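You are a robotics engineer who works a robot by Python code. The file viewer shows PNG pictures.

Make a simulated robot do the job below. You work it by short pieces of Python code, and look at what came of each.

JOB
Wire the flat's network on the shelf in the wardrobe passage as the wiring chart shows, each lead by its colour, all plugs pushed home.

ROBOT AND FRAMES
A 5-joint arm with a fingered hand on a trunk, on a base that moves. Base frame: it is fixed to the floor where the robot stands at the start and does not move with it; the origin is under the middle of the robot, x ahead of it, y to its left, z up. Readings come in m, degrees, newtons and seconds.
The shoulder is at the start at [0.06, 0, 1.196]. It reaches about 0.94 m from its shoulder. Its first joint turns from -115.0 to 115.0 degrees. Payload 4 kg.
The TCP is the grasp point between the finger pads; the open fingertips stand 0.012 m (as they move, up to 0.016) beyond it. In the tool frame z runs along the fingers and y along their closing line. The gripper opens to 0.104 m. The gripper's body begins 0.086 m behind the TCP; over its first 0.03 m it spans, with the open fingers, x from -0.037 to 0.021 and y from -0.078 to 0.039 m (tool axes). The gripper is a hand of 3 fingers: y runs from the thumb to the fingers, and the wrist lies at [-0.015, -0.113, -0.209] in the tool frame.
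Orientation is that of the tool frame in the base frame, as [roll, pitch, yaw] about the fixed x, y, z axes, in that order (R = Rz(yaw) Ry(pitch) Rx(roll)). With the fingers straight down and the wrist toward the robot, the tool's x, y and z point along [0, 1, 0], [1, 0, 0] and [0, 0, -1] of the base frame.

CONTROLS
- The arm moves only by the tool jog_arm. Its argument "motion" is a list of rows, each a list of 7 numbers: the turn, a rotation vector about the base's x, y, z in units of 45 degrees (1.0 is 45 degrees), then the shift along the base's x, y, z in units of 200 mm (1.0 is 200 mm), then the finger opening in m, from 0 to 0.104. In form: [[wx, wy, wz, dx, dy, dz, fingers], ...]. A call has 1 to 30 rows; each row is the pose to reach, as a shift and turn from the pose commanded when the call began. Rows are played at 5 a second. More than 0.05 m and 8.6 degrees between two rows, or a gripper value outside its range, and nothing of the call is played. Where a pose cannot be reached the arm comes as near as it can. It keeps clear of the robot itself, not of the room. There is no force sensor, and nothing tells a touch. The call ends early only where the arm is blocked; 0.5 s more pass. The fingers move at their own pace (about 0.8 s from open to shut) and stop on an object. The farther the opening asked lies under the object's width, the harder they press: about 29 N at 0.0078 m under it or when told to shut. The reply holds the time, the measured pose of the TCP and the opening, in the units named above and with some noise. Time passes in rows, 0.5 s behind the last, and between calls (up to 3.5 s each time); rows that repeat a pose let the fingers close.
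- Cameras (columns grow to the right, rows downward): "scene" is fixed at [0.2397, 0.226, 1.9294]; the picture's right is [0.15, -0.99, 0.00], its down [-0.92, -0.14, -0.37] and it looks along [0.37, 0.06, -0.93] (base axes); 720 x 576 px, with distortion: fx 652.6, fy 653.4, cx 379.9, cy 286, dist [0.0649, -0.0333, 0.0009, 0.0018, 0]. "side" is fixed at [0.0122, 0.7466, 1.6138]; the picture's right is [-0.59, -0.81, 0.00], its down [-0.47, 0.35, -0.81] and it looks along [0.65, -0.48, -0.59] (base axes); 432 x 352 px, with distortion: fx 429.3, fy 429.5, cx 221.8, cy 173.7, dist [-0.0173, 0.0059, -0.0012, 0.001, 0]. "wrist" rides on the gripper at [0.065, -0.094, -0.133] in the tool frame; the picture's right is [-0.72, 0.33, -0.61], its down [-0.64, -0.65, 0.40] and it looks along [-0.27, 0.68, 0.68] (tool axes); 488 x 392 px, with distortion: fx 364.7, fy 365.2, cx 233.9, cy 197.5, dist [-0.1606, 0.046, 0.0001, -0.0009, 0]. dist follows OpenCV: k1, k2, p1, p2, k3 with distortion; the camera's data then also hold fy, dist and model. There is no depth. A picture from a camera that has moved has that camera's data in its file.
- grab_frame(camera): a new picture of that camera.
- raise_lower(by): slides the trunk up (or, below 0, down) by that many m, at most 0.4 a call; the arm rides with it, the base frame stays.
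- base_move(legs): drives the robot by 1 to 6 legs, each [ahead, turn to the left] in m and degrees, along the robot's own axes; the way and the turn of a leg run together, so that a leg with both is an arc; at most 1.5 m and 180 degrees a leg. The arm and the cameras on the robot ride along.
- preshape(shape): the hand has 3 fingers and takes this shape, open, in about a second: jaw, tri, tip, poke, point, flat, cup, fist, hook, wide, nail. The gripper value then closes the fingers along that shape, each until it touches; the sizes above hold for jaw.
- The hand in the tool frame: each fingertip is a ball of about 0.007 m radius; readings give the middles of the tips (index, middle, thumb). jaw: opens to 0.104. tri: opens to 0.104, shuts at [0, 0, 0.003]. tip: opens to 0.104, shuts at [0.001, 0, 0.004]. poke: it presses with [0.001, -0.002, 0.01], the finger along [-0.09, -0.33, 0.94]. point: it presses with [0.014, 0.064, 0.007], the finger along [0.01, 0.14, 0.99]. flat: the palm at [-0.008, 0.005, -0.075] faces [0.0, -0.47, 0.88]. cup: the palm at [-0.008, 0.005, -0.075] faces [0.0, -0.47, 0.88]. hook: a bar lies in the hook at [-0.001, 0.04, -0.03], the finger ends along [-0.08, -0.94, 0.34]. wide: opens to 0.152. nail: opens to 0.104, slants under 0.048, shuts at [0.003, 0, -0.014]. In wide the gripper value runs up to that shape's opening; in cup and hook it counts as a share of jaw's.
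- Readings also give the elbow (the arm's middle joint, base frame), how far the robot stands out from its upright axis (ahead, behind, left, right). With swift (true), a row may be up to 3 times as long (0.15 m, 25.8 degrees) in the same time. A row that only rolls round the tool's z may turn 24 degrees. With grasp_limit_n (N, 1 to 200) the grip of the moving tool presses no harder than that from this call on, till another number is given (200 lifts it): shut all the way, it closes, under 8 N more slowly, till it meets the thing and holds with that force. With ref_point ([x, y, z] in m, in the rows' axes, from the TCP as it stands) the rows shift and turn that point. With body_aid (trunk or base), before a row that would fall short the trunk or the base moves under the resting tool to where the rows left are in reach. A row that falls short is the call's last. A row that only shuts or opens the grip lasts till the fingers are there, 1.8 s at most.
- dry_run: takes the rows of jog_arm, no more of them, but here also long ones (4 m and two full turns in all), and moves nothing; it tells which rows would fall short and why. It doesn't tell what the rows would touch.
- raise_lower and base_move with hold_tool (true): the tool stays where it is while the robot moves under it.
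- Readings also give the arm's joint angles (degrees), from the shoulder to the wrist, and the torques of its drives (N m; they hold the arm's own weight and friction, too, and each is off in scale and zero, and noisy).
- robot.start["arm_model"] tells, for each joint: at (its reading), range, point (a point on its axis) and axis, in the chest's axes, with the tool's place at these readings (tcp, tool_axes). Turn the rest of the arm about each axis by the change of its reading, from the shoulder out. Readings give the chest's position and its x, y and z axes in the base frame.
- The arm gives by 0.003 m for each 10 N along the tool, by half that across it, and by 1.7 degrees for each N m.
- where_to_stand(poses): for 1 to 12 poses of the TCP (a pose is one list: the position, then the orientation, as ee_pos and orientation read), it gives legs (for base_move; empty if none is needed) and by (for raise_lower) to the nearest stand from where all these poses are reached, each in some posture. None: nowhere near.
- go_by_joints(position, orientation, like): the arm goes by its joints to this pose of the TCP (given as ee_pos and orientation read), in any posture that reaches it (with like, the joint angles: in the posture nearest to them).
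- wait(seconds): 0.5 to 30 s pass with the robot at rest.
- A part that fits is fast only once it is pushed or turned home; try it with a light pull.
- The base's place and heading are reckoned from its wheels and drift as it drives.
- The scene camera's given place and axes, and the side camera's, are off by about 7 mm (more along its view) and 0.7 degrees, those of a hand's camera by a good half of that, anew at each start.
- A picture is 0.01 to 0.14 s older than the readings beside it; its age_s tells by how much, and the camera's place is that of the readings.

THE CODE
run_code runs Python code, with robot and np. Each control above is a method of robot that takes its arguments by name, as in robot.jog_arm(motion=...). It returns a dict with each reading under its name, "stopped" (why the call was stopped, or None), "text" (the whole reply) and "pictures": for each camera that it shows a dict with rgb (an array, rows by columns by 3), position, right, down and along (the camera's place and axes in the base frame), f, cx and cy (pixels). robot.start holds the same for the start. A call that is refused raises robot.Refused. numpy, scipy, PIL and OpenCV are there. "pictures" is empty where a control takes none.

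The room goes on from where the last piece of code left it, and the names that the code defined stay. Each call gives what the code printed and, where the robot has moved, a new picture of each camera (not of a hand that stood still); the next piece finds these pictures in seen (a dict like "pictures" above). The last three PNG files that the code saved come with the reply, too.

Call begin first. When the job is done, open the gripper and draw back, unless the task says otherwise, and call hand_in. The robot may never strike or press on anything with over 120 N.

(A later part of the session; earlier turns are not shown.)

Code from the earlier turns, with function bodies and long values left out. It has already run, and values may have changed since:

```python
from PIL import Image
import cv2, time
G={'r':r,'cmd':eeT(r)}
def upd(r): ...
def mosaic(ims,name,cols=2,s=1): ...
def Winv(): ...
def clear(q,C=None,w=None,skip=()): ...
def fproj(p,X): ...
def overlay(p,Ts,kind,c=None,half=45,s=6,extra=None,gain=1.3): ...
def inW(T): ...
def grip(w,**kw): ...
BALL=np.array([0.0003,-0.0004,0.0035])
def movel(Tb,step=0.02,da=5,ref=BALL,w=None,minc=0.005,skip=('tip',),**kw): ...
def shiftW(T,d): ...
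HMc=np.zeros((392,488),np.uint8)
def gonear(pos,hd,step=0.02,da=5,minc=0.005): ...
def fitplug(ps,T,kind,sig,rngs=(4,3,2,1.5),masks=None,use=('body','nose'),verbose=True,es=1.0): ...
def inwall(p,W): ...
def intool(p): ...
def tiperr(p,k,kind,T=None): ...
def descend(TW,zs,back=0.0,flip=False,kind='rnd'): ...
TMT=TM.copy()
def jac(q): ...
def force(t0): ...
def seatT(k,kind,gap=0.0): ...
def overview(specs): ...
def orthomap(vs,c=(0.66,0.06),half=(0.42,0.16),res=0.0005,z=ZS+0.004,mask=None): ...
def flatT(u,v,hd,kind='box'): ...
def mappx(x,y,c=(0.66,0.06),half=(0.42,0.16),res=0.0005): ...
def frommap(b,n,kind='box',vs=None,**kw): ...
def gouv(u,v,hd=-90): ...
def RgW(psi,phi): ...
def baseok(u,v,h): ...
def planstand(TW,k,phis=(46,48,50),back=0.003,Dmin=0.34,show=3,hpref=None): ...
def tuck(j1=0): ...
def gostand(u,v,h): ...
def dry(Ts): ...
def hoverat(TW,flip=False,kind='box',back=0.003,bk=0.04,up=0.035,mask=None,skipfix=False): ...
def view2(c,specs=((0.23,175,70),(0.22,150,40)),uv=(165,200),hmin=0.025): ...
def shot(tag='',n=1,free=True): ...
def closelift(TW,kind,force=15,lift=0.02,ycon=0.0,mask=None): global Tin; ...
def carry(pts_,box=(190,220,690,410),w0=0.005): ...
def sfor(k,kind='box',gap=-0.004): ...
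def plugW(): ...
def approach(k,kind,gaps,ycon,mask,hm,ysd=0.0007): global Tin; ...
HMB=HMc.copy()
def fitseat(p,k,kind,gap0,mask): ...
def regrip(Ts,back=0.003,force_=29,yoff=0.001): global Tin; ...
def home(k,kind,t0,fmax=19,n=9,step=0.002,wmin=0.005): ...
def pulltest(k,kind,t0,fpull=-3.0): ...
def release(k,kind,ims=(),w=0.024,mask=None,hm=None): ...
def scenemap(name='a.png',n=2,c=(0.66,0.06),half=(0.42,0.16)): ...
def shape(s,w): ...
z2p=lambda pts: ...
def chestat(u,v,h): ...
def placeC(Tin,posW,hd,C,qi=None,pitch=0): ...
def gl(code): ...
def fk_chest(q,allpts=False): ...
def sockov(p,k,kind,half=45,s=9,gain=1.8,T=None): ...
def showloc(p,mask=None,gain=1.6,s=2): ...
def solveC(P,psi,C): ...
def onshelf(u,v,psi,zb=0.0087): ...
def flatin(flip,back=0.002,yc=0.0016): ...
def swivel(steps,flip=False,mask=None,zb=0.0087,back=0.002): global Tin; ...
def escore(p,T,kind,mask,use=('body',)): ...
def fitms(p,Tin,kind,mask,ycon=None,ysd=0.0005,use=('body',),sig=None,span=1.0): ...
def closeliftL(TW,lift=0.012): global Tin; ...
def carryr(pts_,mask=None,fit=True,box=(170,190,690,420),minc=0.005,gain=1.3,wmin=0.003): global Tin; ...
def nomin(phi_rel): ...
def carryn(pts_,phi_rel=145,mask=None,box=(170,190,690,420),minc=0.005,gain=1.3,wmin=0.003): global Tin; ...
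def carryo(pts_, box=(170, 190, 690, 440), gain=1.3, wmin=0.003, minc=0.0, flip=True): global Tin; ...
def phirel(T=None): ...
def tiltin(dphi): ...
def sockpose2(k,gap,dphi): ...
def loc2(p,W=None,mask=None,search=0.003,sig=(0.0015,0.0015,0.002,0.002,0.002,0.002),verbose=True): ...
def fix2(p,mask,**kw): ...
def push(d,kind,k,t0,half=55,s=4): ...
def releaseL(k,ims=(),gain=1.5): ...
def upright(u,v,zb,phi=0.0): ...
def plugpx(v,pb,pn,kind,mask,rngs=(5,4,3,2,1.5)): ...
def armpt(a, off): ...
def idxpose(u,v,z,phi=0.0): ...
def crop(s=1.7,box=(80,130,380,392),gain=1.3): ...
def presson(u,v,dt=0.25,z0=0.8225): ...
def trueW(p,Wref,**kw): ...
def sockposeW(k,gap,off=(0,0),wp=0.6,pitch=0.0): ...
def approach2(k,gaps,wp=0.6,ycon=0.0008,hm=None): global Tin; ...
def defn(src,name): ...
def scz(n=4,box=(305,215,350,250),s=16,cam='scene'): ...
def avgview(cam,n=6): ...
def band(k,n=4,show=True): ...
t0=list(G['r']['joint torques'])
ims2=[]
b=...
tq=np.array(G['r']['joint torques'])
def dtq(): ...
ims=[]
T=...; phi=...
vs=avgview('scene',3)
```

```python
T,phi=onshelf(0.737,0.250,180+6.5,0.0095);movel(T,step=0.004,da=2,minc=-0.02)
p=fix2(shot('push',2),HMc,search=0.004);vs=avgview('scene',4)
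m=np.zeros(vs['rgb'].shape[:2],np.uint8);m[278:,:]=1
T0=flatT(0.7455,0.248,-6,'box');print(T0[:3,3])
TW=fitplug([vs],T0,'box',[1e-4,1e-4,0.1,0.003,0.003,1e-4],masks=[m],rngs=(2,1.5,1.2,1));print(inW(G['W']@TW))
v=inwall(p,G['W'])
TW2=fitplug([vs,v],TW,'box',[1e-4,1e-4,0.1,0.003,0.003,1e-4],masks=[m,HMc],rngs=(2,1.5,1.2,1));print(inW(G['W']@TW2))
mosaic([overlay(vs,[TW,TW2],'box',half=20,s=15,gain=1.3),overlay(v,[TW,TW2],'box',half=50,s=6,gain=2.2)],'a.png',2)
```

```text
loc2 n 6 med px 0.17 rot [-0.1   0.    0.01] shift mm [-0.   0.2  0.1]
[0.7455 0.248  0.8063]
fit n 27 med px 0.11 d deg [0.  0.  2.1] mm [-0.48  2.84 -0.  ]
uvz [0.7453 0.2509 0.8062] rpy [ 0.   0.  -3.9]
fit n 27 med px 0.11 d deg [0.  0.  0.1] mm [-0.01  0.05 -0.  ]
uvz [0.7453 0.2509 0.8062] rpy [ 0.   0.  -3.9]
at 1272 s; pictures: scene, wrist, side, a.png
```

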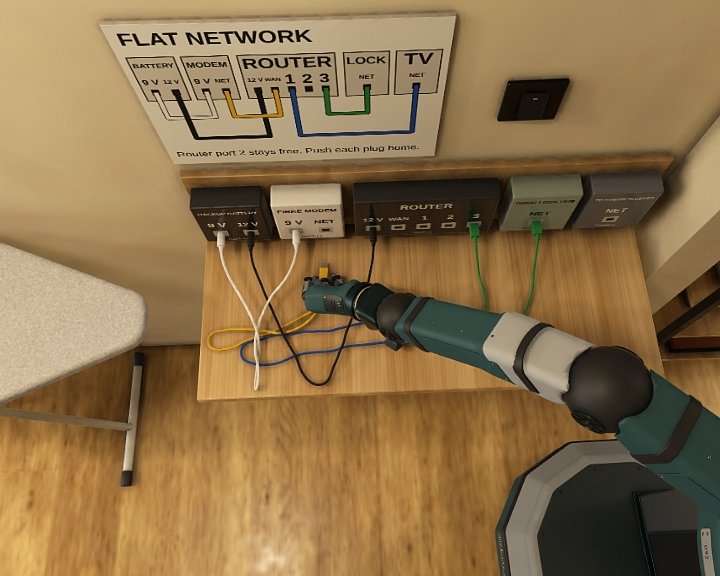

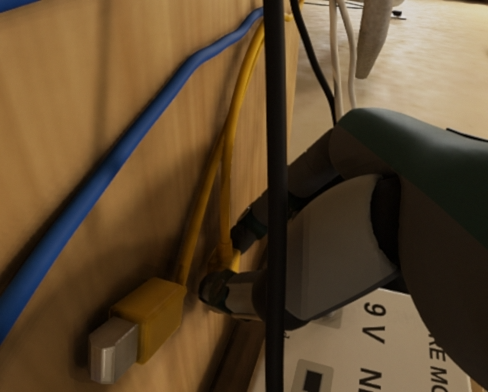

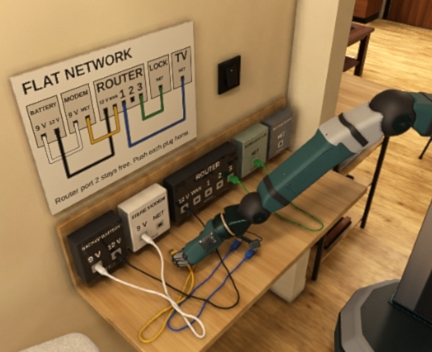

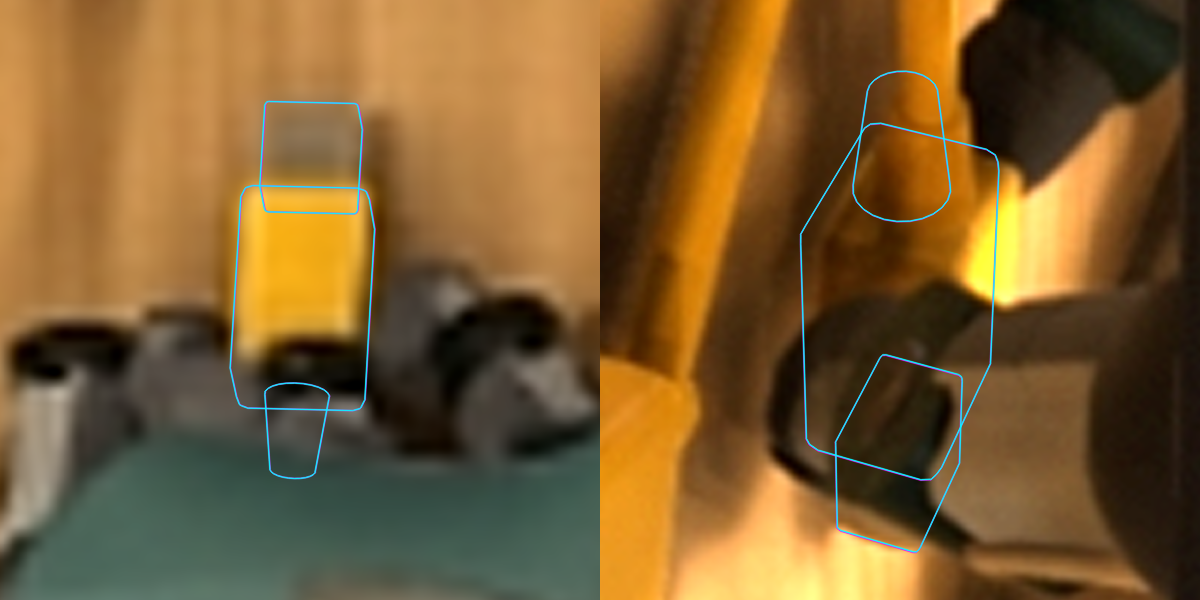

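```python
T,phi=onshelf(0.7415,0.251,180+5,0.0095);movel(T,step=0.004,da=2,minc=-0.02)
T,phi=onshelf(0.7415,0.251,180+5,0.0087);movel(T,step=0.004,da=2,minc=-0.02);print(phi,dtq())
grip(0.0,grasp_limit_n=4);upd(robot.wait(seconds=0.8));print(G['r']['width'],G['r']['fingertips'][::2],dtq())
grip(0.0,grasp_limit_n=20);upd(robot.wait(seconds=0.5));print(G['r']['width'],G['r']['fingertips'][::2],dtq())
p=fix2(shot('push',2),HMB,search=0.004);vs=avgview('scene',4)
TW=fitplug([vs],flatT(0.745,0.251,4,'box'),'box',[1e-4,1e-4,0.1,0.003,0.003,1e-4],masks=[m],rngs=(2,1.5,1.2,1));print(inW(G['W']@TW))
Tin=np.linalg.inv(Winv()@G['cmd'])@TW;Tin[:3,3]+=G['cmd'][:3,:3].T@np.array([0,0,0.0015]);T0=Tin.copy();print(Tin[:3,3],Tin[:3,0])
Tin=fitms(p,Tin,'box',TMT,ycon=None,span=0.5)
mosaic([overlay(vs,[TW],'box',half=20,s=15,gain=1.3),overlay(intool(p),[T0,Tin],'box',half=50,s=6,gain=2.2)],'a.png',2)
```

```text
-45.12138957619055 [ 0.16 -0.01  0.07  0.36  0.02 -0.01 -0.01]
0.0131 [[0.0007, 0.0145, 0.0051], [0.0003, -0.014, 0.0028]] [-0.17  0.95 -0.17  0.88  0.01  0.17 -0.02]
0.0123 [[0.0006, 0.0129, 0.0038], [-0.0003, -0.0133, 0.0034]] [-0.29  1.15 -0.18  1.02  0.01  0.33  0.05]
loc2 n 8 med px 0.10 rot [-0.14 -0.01  0.02] shift mm [-0.3  0.1  0.4]
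fit n 28 med px 0.25 d deg [ 0.   0.  -3.4] mm [3.07 1.05 0.  ]
uvz [0.748  0.2523 0.8063] rpy [0.  0.  0.6]
[-0.0036  0.0003  0.0084] [-0.7037 -0.0759  0.7065]
ycon 0.0001 scores [22, 22, 22, 21, 21, 19, 19, 18, 17] centre [-4.5 -0.4 10. ] axis [-0.681 -0.067  0.729] phi_rel 133.1
at 1277 s; pictures: scene, wrist, side, a.png
```

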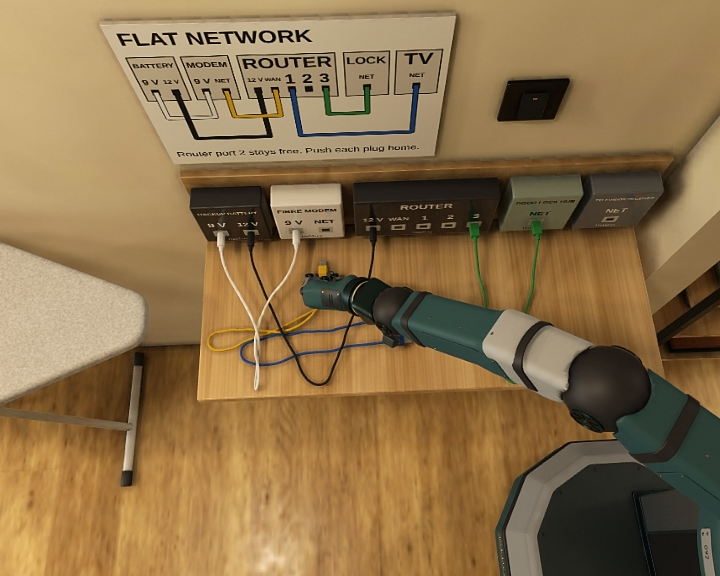

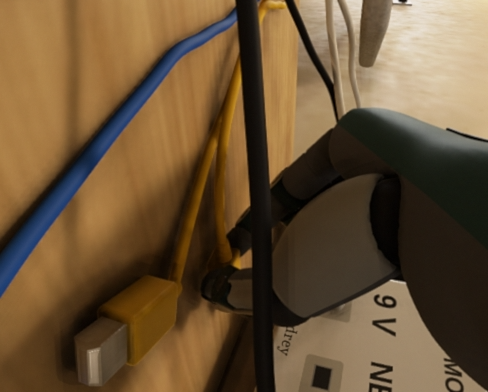

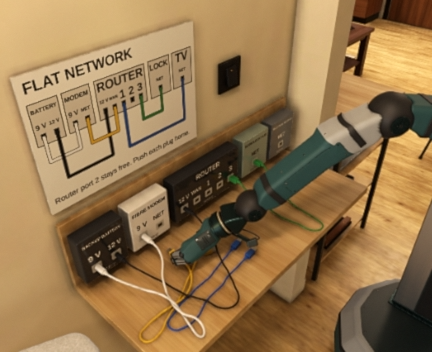

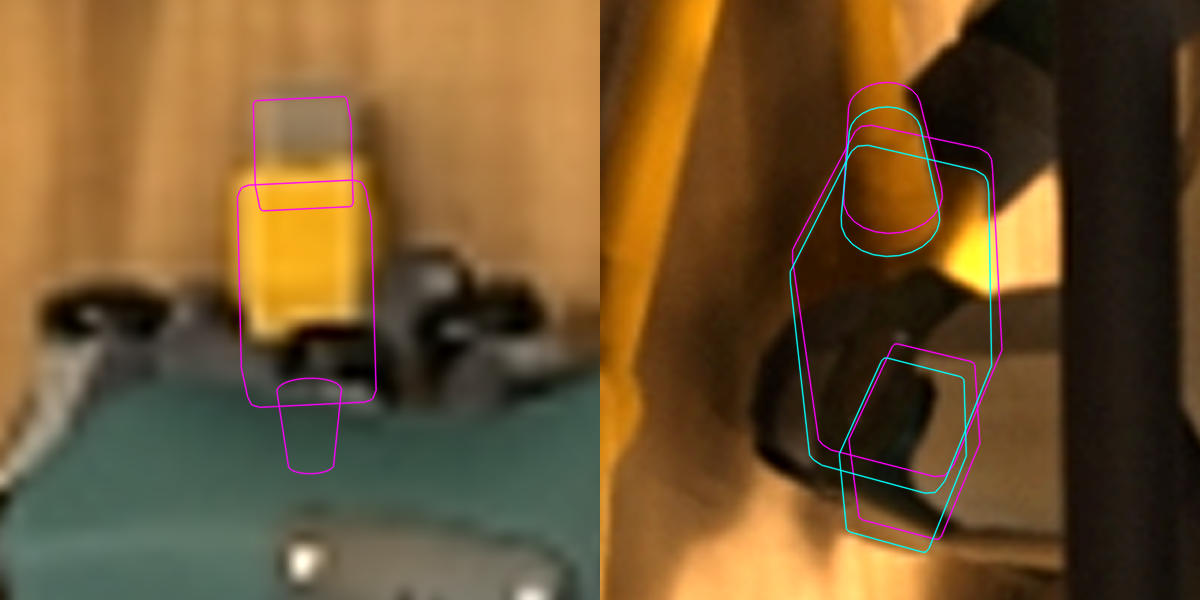

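```python
movel(shiftW(G['cmd'],(0,0,0.03)),step=0.006,minc=-0.02);print(G['r']['width'])
gonear((0.748,0.243,0.865),0,step=0.008,minc=-0.02)
p=fix2(shot('push',3),HMB,search=0.004);print(G['r']['width'],G['r']['fingertips'][::2]);T0=Tin.copy()
Tin=fitms(p,Tin,'box',TMT,ycon=None,span=0.5);tiperr(p,'mN','box');vs=avgview('scene',4)
TW=Winv()@G['cmd']@Tin
mosaic([overlay(vs,[TW],'box',half=20,s=15,gain=1.3),overlay(intool(p),[T0,Tin],'box',half=50,s=6,gain=2.2)],'a.png',2);sfor('mN')
```

```text
0.0119
plug at uvz [0.748 0.243 0.865] rpy [0.5 0.6 1.1] (0.0596, 'tip-shelf')
loc2 n 9 med px 0.07 rot [ 0.19  0.03 -0.  ] shift mm [ 0.3 -0.1 -0.1]
0.0111 [[0.0006, 0.0122, 0.0043], [0.0017, -0.0128, 0.0032]]
ycon 0.0005 scores [32, 24, 24, 23, 22, 22, 14, 14, 13] centre [-3.1 -0.3 10.7] axis [-0.654 -0.087  0.751] phi_rel 131.1
tip-socket mm (u,v,z) [-37.38   1.33  -3.01] rpy [ 1.2  2.6 -0. ]
drive -0.011 mis now 0.5 D 0.650 margin 0.008
at 1280 s; pictures: scene, wrist, side, a.png
```

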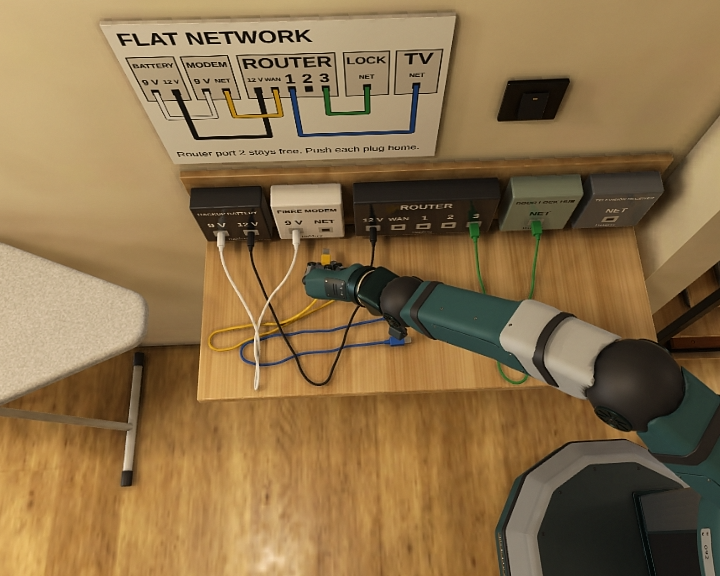

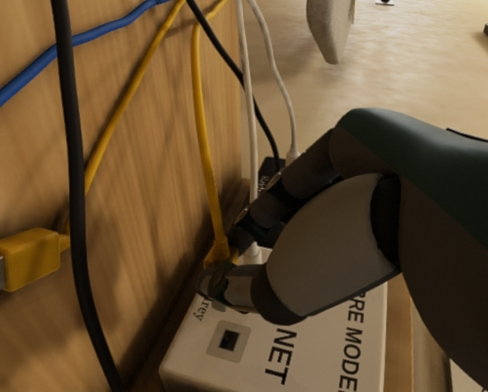

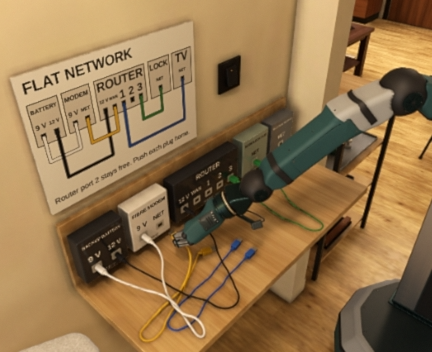

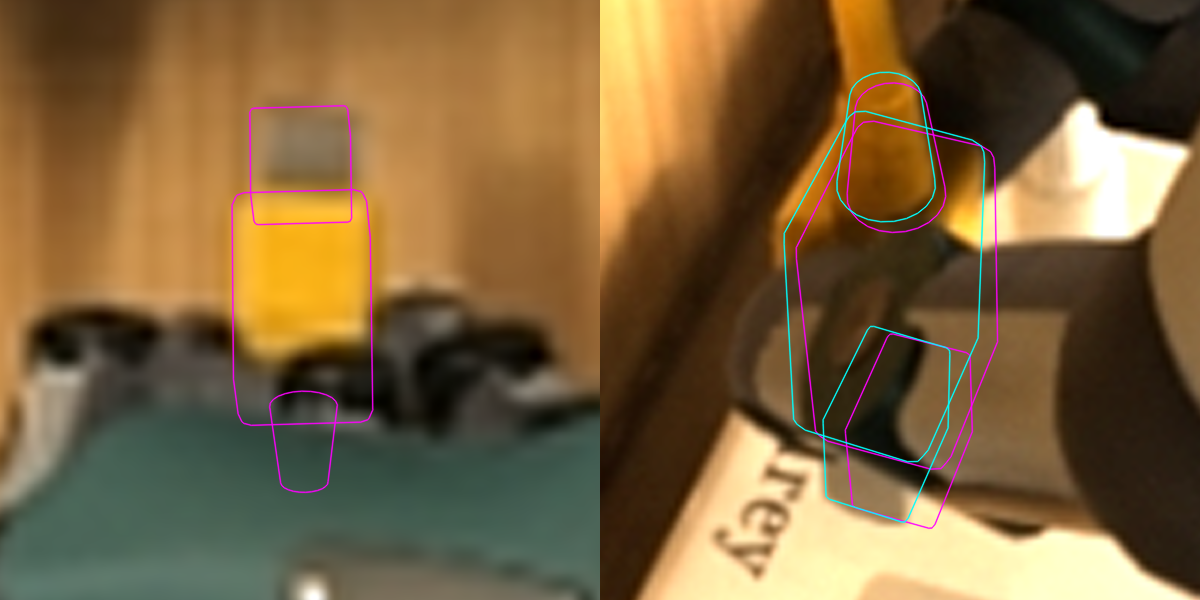

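```python
def pm(P,c=(226,262),half=50,s=6):return [(x/s+c[0]-half,y/s+c[1]-half) for x,y in P]
cc=np.round(fproj(intool(p),T0[:3,3])[0]);print(cc)
TMQ=np.zeros_like(TMT)
thumb=[(120,380),(135,300),(190,245),(290,222),(345,215),(385,238),(600,225),(600,560),(400,545),(330,500),(300,490),(220,455),(150,430)]
cv2.fillPoly(TMQ,[np.round(pm(thumb,cc)).astype(np.int32)],1)
im=overlay(intool(p),[Tin],'box',c=cc,half=50,s=6,gain=2.2,extra=[(np.array(pm(thumb,cc)),(0,255,0))]+[(c_[:,0].astype(float),(255,0,0)) for c_ in cv2.findContours(TMT.astype(np.uint8),cv2.RETR_EXTERNAL,cv2.CHAIN_APPROX_NONE)[0]])
src='''
def fit2(p,vs,Tin0,mask=None,front=-0.002,sig=(0.03,0.1,0.08,0.003,0.003,0.003),ws=1.0):
    v=intool(p);x=np.zeros(6);sig=np.array(sig);M=np.linalg.inv(p['W'])@p['cmd']
    ms=np.zeros(vs['rgb'].shape[:2],np.uint8);y=fproj(vs,(M@Tin0@np.array([front,0,0.006,1]))[:3])[0][1];ms[int(y):,:]=1
    f_=G['r']['fingertips'];ycon=(f_[0][1]+f_[2][1])/2+0.0005
    for rng in(4,3,2,1.5):
        T=Tin0@se3(x);E=edgesearch(v,samples(v,T,'box',use=('body','nose'),step=1.0),rng,TMQ if mask is None else mask);Es=edgesearch(vs,samples(vs,M@T,'box',use=('body','nose'),step=1.0),max(1.0,rng/2),ms)
        def f(x):
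            T=Tin0@se3(x);t=T[:3,0]@(BALL-T[:3,3]);yc=(T[:3,3]+t*T[:3,0])[1]
            return np.r_[rob(edgeres(v,T,'box',E)/(0.3*rng))/2,rob(edgeres(vs,M@T,'box',Es)/(0.2*rng))/2*ws,x/sig,(yc-ycon)/0.0015]
        s=least_squares(f,x,x_scale=sig);x=s.x
    T=Tin0@se3(x);a=edgeres(v,T,'box',E);b=edgeres(vs,M@T,'box',Es)
    print('fit2 n %d/%d med %.2f/%.2f'%(len(a),len(b),np.median(abs(a)),np.median(abs(b)) if len(b) else -1),'centre',(T[:3,3]*1e3).round(1),'axis',T[:3,0].round(3),'phi_rel %.1f'%np.degrees(np.arctan2(T[2,0],T[0,0])))
    return T
def show2(p,vs,k,T=None):
    T=Tin if T is None else T;M=np.linalg.inv(p['W'])@p['cmd'];loop=np.array([[0,.0065,.00435],[0,-.0065,.00435],[0,-.0065,-.00435],[0,.0065,-.00435]])
    return [overlay(vs,[M@T],'box',c=fproj(vs,(M@T@np.array([0.015,0,0,1]))[:3])[0],half=17,s=15,gain=1.5,extra=[(fproj(vs,SK[k]+loop),(0,255,0))]),sockov(p,k,'box',half=51,s=5,gain=2.0,T=T)]
'''
defn(src,'fit2')
T2=fit2(p,vs,Tin);tiperr(p,'mN','box',T2)
mosaic([cv2.resize(im,(510,510))]+show2(p,vs,'mN',T2),'a.png',3)
```

```text
[224. 274.]
fit2 n 60/30 med 0.22/0.31 centre [-2.6 -0.3 11.4] axis [-0.678 -0.113  0.726] phi_rel 133.1
tip-socket mm (u,v,z) [-37.19   0.71  -2.98] rpy [ 2.1  0.6 -1.5]
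at 1280 s; pictures: a.png
```

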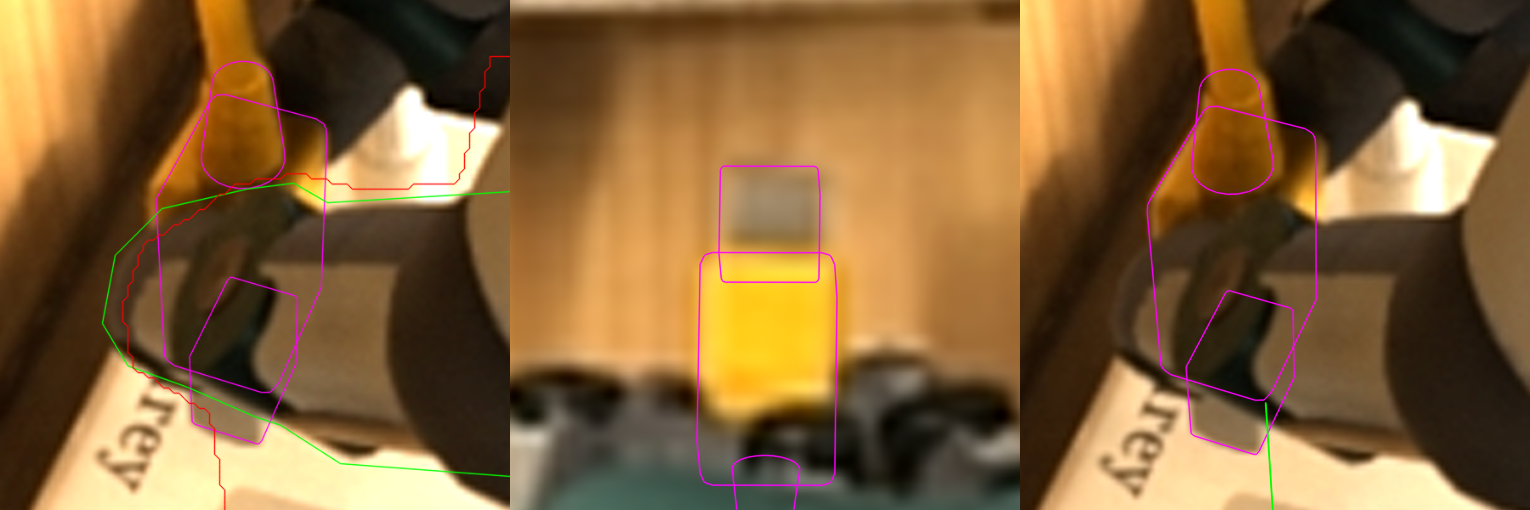

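```python
Tin=T2.copy()
src='''
def approach3(k,gaps,off=(0,0),wp=0.8,hm=None,mask=None,ws=1.0):
    global Tin
    ims=[]
    for gap in gaps:
        movel(sockposeW(k,gap,off,wp=wp),step=0.008,da=3,minc=-0.005);p=fix2(shot('push',2),HMB if hm is None else hm,search=0.004);vs=avgview('scene',3)
        Tin=fit2(p,vs,Tin,mask=mask,ws=ws);tiperr(p,k,'box');ims+=show2(p,vs,k)
    print('w',G['r']['width'],G['r']['joint angles'])
    return ims
'''
defn(src,'ap3')
ims=approach3('mN',(0.022,0.010,0.004));mosaic([ims[i] for i in(0,2,4,1,3,5)],'a.png',3)
```

```text
loc2 n 6 med px 0.06 rot [-0.03 -0.01  0.01] shift mm [-1.1 -0.1  0.6]
fit2 n 52/30 med 0.19/0.11 centre [-2.1 -1.2 11.1] axis [-0.709 -0.117  0.695] phi_rel 135.6
tip-socket mm (u,v,z) [-21.4   -1.     0.34] rpy [-0.1 -3.1 -0.9]
loc2 n 5 med px 0.04 rot [-0.03 -0.01  0.  ] shift mm [ 0.9  0.4 -0.3]
fit2 n 60/32 med 0.15/0.19 centre [-3.7 -0.6 10.2] axis [-0.68  -0.136  0.72 ] phi_rel 133.4
tip-socket mm (u,v,z) [-10.49  -0.15   1.15] rpy [ 0.9  0.5 -3. ]
loc2 n 5 med px 0.03 rot [-0.02 -0.    0.  ] shift mm [ 0.  -0.6  0. ]
fit2 n 58/31 med 0.12/0.30 centre [-4.1 -0.8  9.9] axis [-0.688 -0.097  0.719] phi_rel 133.7
tip-socket mm (u,v,z) [-4.    1.41  0.6 ] rpy [-0.9 -1.6  0.7]
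w 0.0105 [41.2, 68.7, 0.0, 56.9, 0.0, 0.1, -64.4]
at 1284 s; pictures: scene, wrist, side, a.png
```

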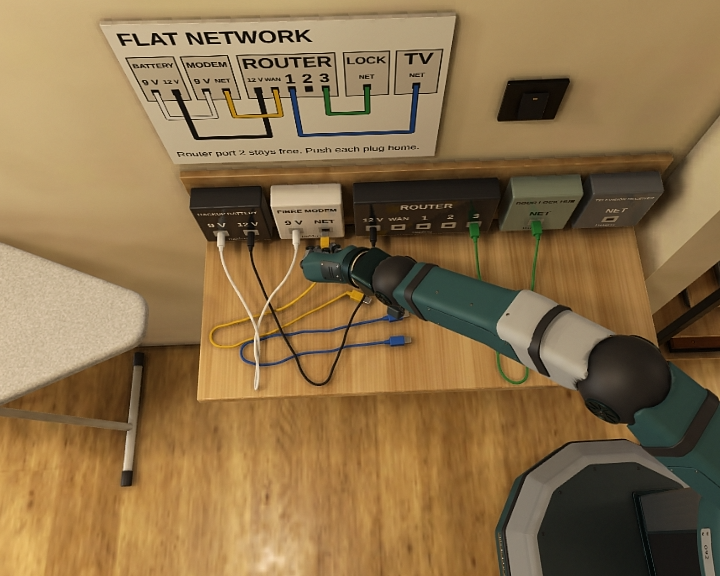

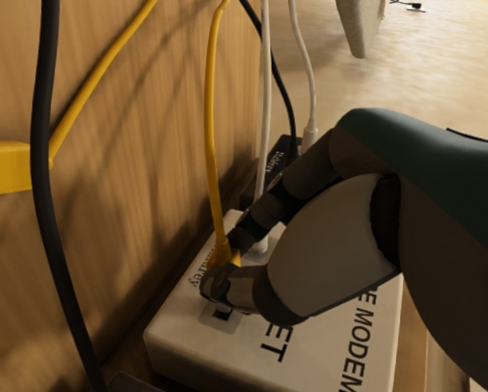

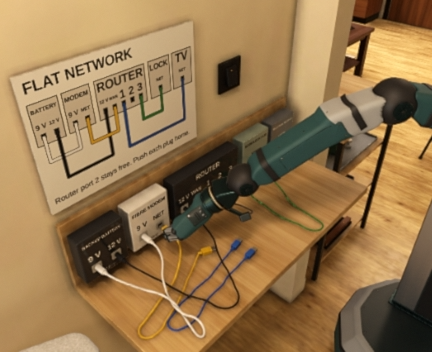

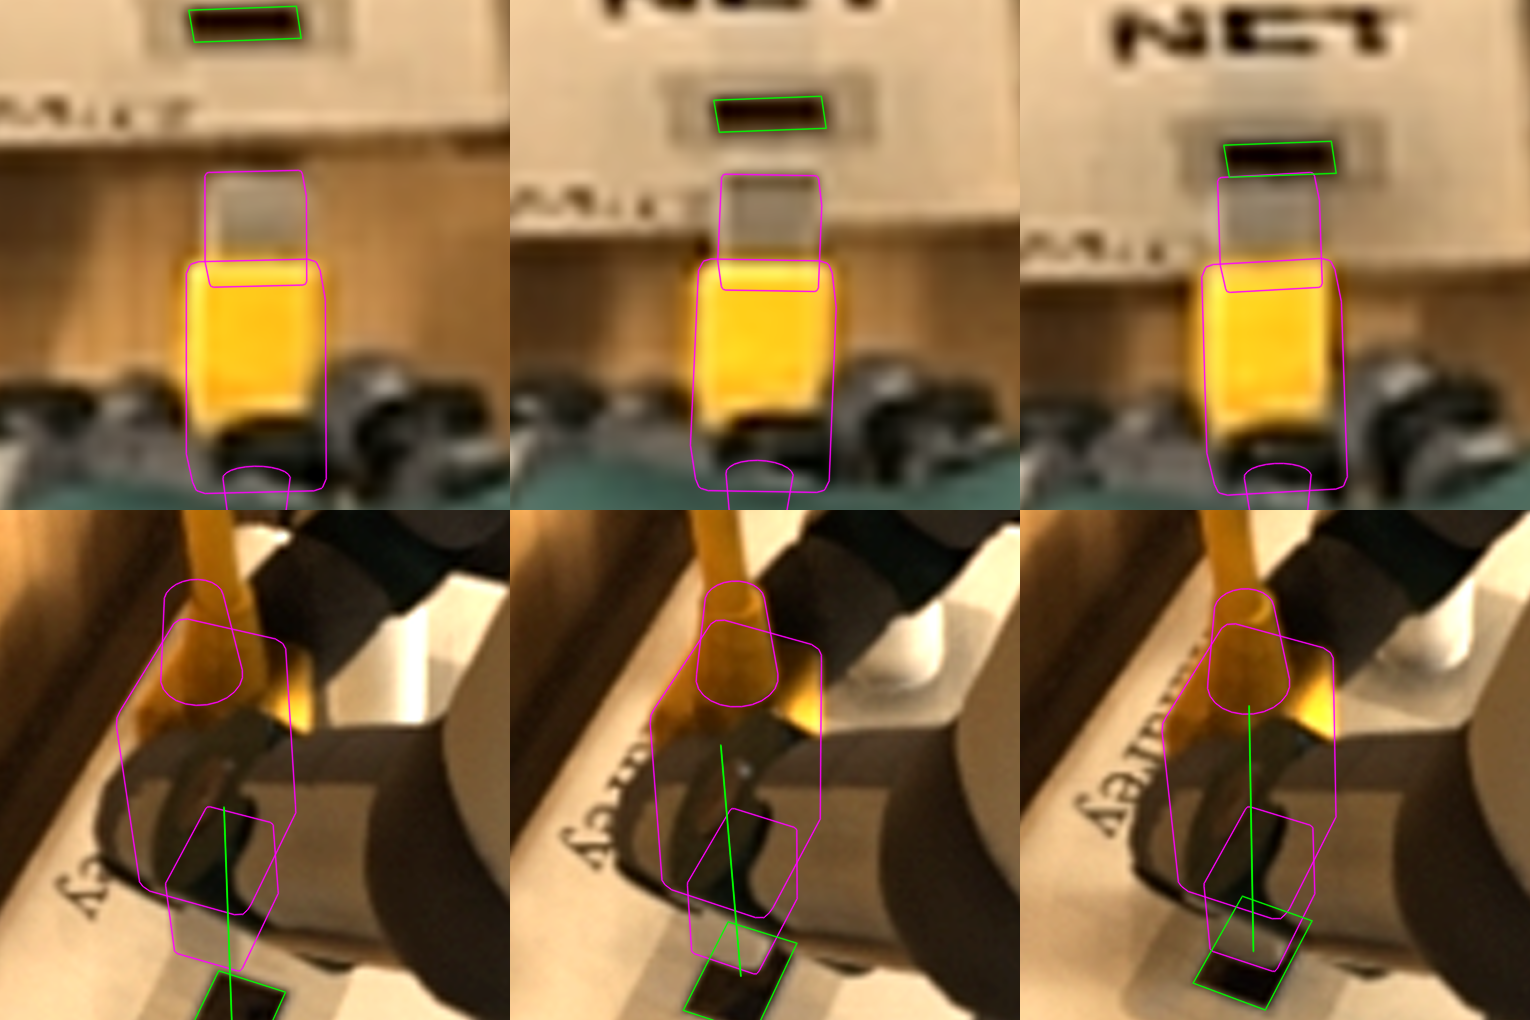

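```python
movel(shiftW(G['cmd'],(0.0015,-0.0015,-0.0006)),step=0.003,minc=-0.02);p=fix2(shot('push',2),HMB,search=0.004);vs=avgview('scene',3)
Tin=fit2(p,vs,Tin);d=tiperr(p,'mN','box');ims=show2(p,vs,'mN')
t0=list(G['r']['joint torques'])
if abs(d[1])<0.0012 and abs(d[2])<0.0012:
    for i in range(6):
        p,im=push((0.0017,-d[1]*(i==0),-d[2]*(i==0)),'box','mN',t0,half=51,s=5);ims.append(im)
        if G['F'][0]>3.5 or G['r']['width']<0.006:break
    v,a,b=band('mN',3,False);ims.append(cv2.resize(b,(510,510)))
mosaic(ims,'a.png',3)
```

```text
loc2 n 5 med px 0.02 rot [-0.01 -0.    0.01] shift mm [-0.5  0.  -0.2]
fit2 n 55/30 med 0.18/0.32 centre [-4.  -0.8  9.8] axis [-0.689 -0.093  0.719] phi_rel 133.8
tip-socket mm (u,v,z) [-2.15 -0.13  0.29] rpy [-1.3 -1.7  0.9]
cmd tip [-0.5 -0.   0. ] seen hand tip [-0.1 -0.1  0.2] F [ 0.1 -0.3  0.7] w 0.0111
cmd tip [ 1.2 -0.1  0. ] seen hand tip [ 1.3 -0.5  0.2] F [0.5 0.8 1. ] w 0.0111
cmd tip [ 2.9 -0.1  0.1] seen hand tip [ 2.1 -0.1  0.2] F [2.3 1.3 0.7] w 0.0111
cmd tip [ 4.6 -0.1  0.1] seen hand tip [ 2.7 -0.2  0.2] F [5.1 1.  0.3] w 0.0112
at 1289 s; pictures: scene, wrist, side, a.png
```

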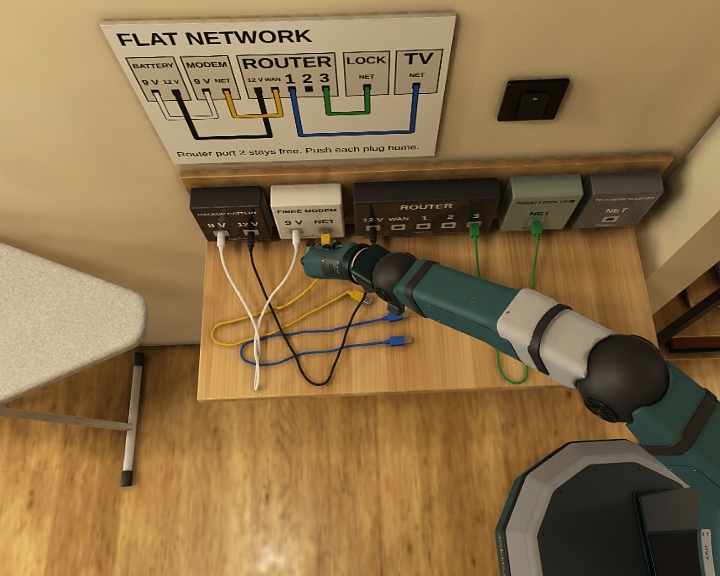

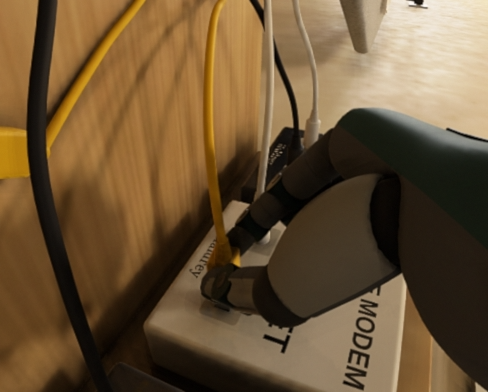

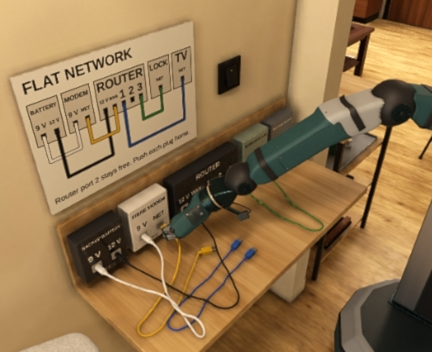

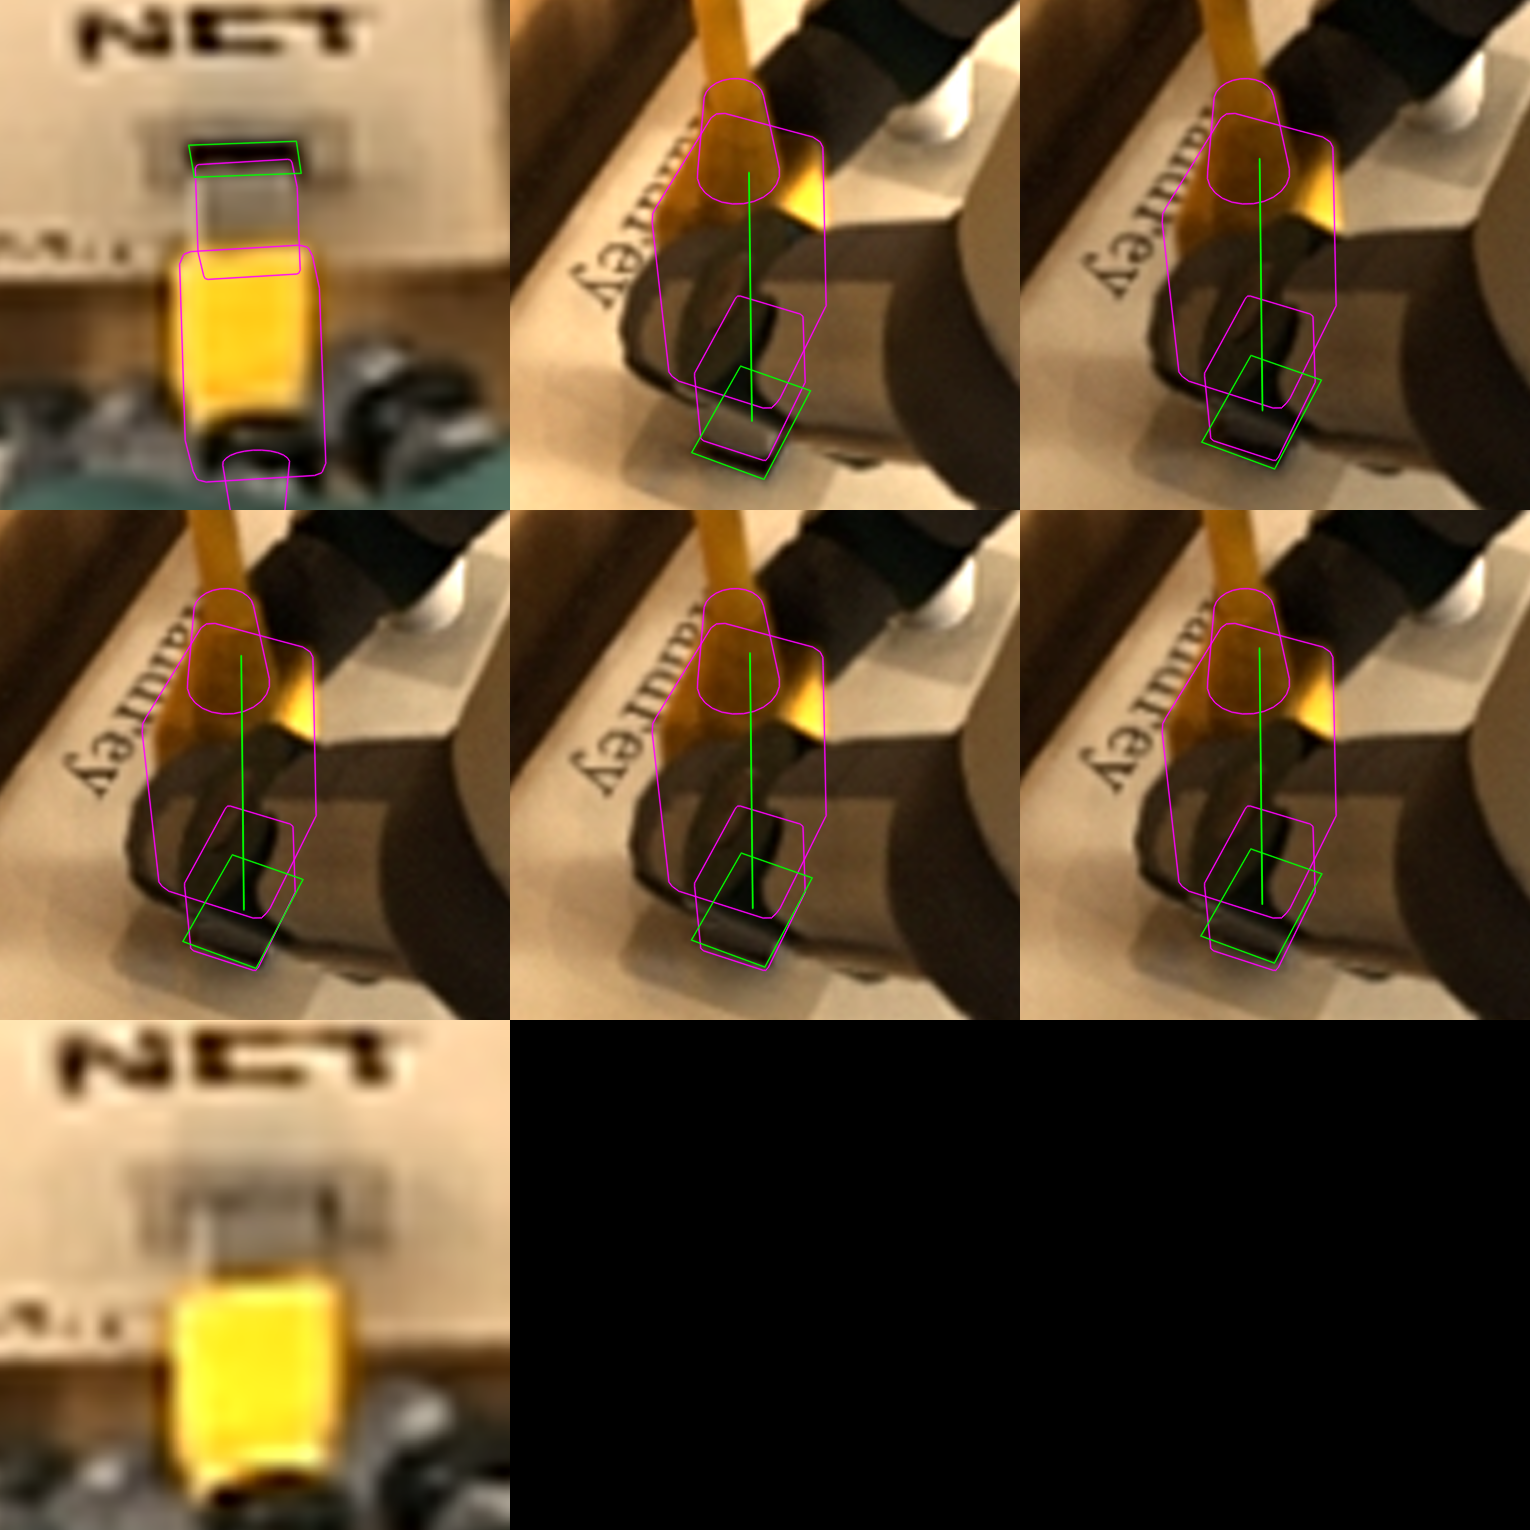

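```python
ims=[]
for i in range(6):
    p,im=push((0.0017,0,-0.0001),'box','mN',t0,half=51,s=5);ims.append(im)
    if G['F'][0]>9.5 or G['r']['width']<0.007:break
v,a,b=band('mN',3,False);ims.append(cv2.resize(b,(510,510)))
mosaic(ims,'a.png',3)
```

```text
cmd tip [ 6.4 -0.2 -0. ] seen hand tip [ 3.3 -0.1  0.8] F [7.2 0.  0.4] w 0.0112
cmd tip [ 8.1 -0.2 -0.1] seen hand tip [3.8 0.4 0.7] F [ 9.6  1.5 -0.7] w 0.0111
at 1291 s; pictures: scene, wrist, side, a.png
```

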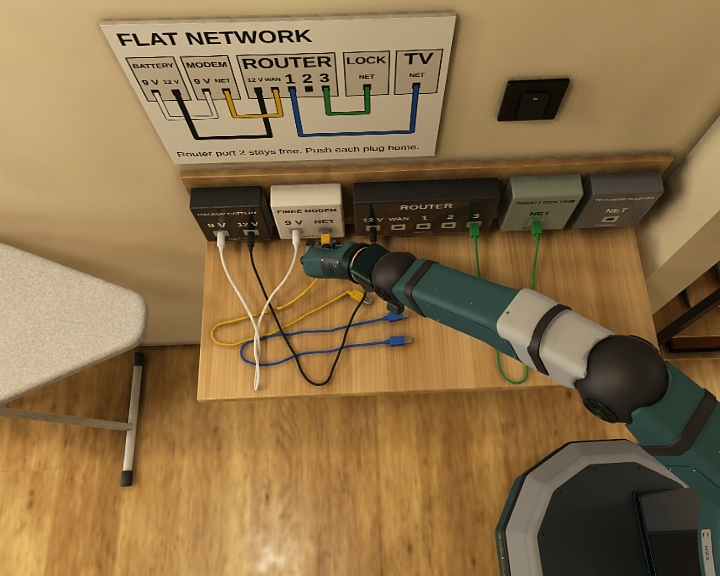

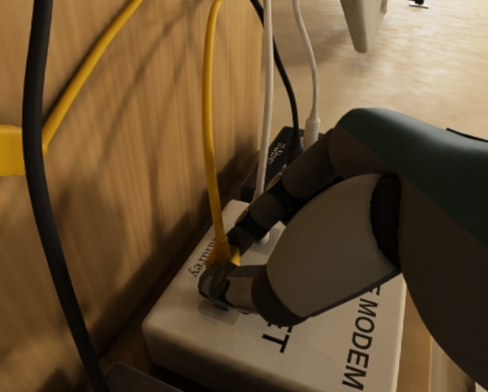

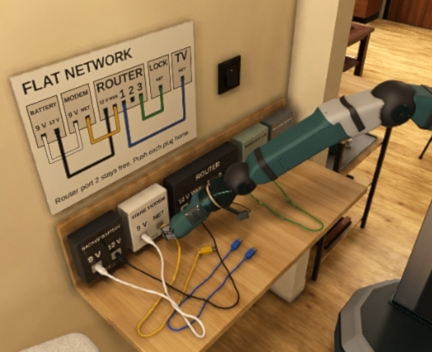

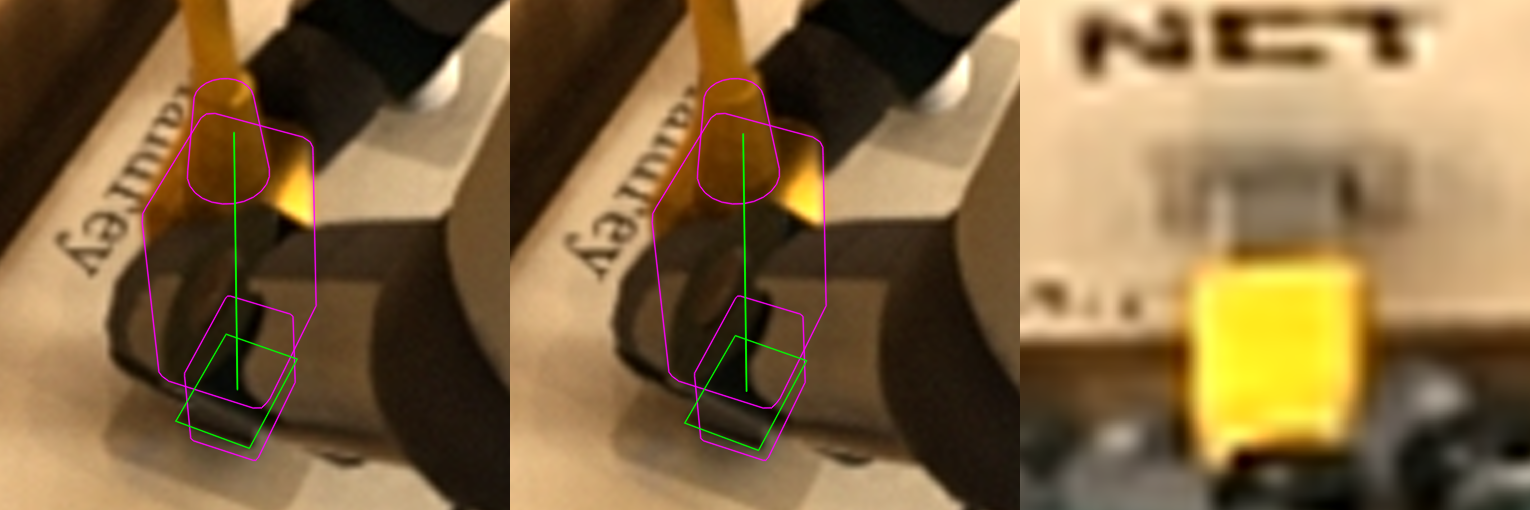

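```python
src='''
def meas(k,T0=None):
    p=shot('push',2);Wg=G['W'].copy();Wg[:3,3]+=G['W'][:3,0]*max(0,G['F'][0])*0.0004
    W=loc2(corr(p),W=Wg,search=0.005,mask=G['hm'],sig=(0.01,0.01,0.01,0.004,0.004,0.004),verbose=False);p=corr(p);p['W']=Wg if W is None else W
    vs=avgview('scene',3);T=fit2(p,vs,Tin if T0 is None else T0);tiperr(p,k,'box',T);return p,vs,T
'''
defn(src,'meas')
p,vs,T1=meas('mN');ims=show2(p,vs,'mN',T1)
for d in((-0.003,0,0),(0,-0.0012,0),(0,-0.001,0),(0,0.001,-0.0012),(0,0,0.0024)):
    print(d);push(d,'box','mN',t0)
p,vs,T1=meas('mN');ims+=show2(p,vs,'mN',T1)
mosaic(ims,'a.png',2)
```

```text
fit2 n 60/28 med 0.14/0.20 centre [-2.7 -0.3  9.1] axis [-0.679 -0.093  0.728] phi_rel 133.0
tip-socket mm (u,v,z) [ 2.37  0.77 -0.22] rpy [-1.5 -1.2  0.5]
(-0.003, 0, 0)
cmd tip [ 5.1 -0.2 -0.1] seen hand tip [ 3.2 -0.   0.6] F [5.7 0.3 0.1] w 0.011
(0, -0.0012, 0)
cmd tip [ 5.1 -1.4 -0.1] seen hand tip [ 3.  -0.6  0.2] F [ 4.6 -0.1  0.1] w 0.0111
(0, -0.001, 0)
cmd tip [ 5.1 -2.4 -0.1] seen hand tip [ 3.  -0.9  0.3] F [ 3.5 -1.6  1.2] w 0.0111
(0, 0.001, -0.0012)
cmd tip [ 5.1 -1.4 -1.3] seen hand tip [ 3.  -0.7 -0.6] F [ 4.2 -0.3  0. ] w 0.0111
(0, 0, 0.0024)
cmd tip [ 5.1 -1.4  1.1] seen hand tip [ 3.  -0.5  0.6] F [ 4.  -0.8  1.1] w 0.0111
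fit2 n 57/29 med 0.12/0.21 centre [-3.4  0.   9.8] axis [-0.664 -0.063  0.745] phi_rel 131.7
tip-socket mm (u,v,z) [ 2.54  1.   -0.83] rpy [-2.1  0.3  2.2]
at 1297 s; pictures: scene, wrist, side, a.png
```

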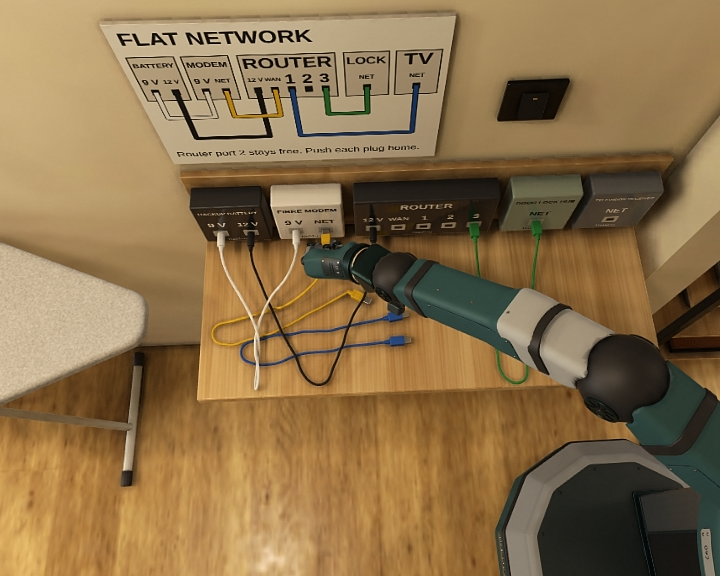

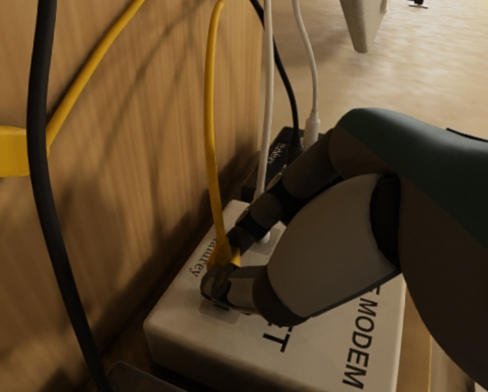

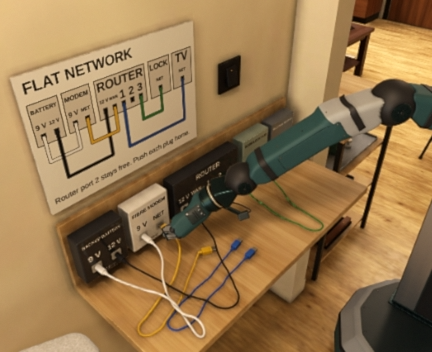

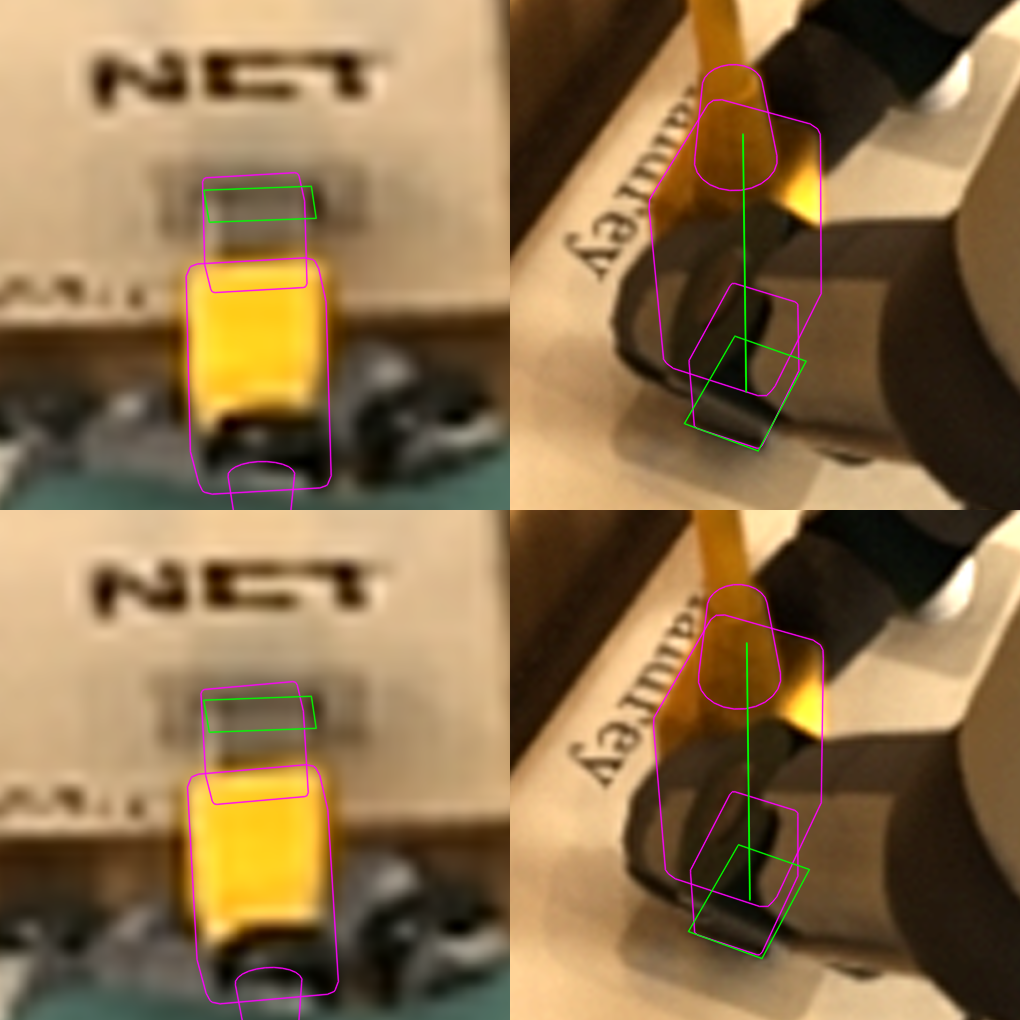

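```python
push((0,0.0006,-0.0011),'box','mN',t0)
for i in range(3):push((-0.002,0,0),'box','mN',t0)
p,vs,T1=meas('mN');ims=show2(p,vs,'mN',T1);d=tiperr(p,'mN','box',T1)
mosaic(ims,'a.png',2)
```

```text
cmd tip [ 5.1 -0.8 -0. ] seen hand tip [ 3.  -0.5 -0. ] F [ 4.8  0.3 -0.2] w 0.0111
cmd tip [ 3.  -0.7 -0. ] seen hand tip [ 2.8 -0.5  0.2] F [ 2.8 -0.1  0.5] w 0.0111
cmd tip [ 1.  -0.7 -0.1] seen hand tip [ 2.  -0.7  0. ] F [0.3 0.1 0.2] w 0.011
cmd tip [-1.  -0.6 -0.1] seen hand tip [ 0.1 -0.3 -0.1] F [-0.2  0.1  0.5] w 0.011
fit2 n 57/31 med 0.26/0.26 centre [-4.8 -0.1 10.6] axis [-0.701 -0.106  0.705] phi_rel 134.8
tip-socket mm (u,v,z) [1.12 0.17 0.34] rpy [-2.2 -2.8  0.1]
tip-socket mm (u,v,z) [1.12 0.17 0.34] rpy [-2.2 -2.8  0.1]
at 1302 s; pictures: scene, wrist, side, a.png
```

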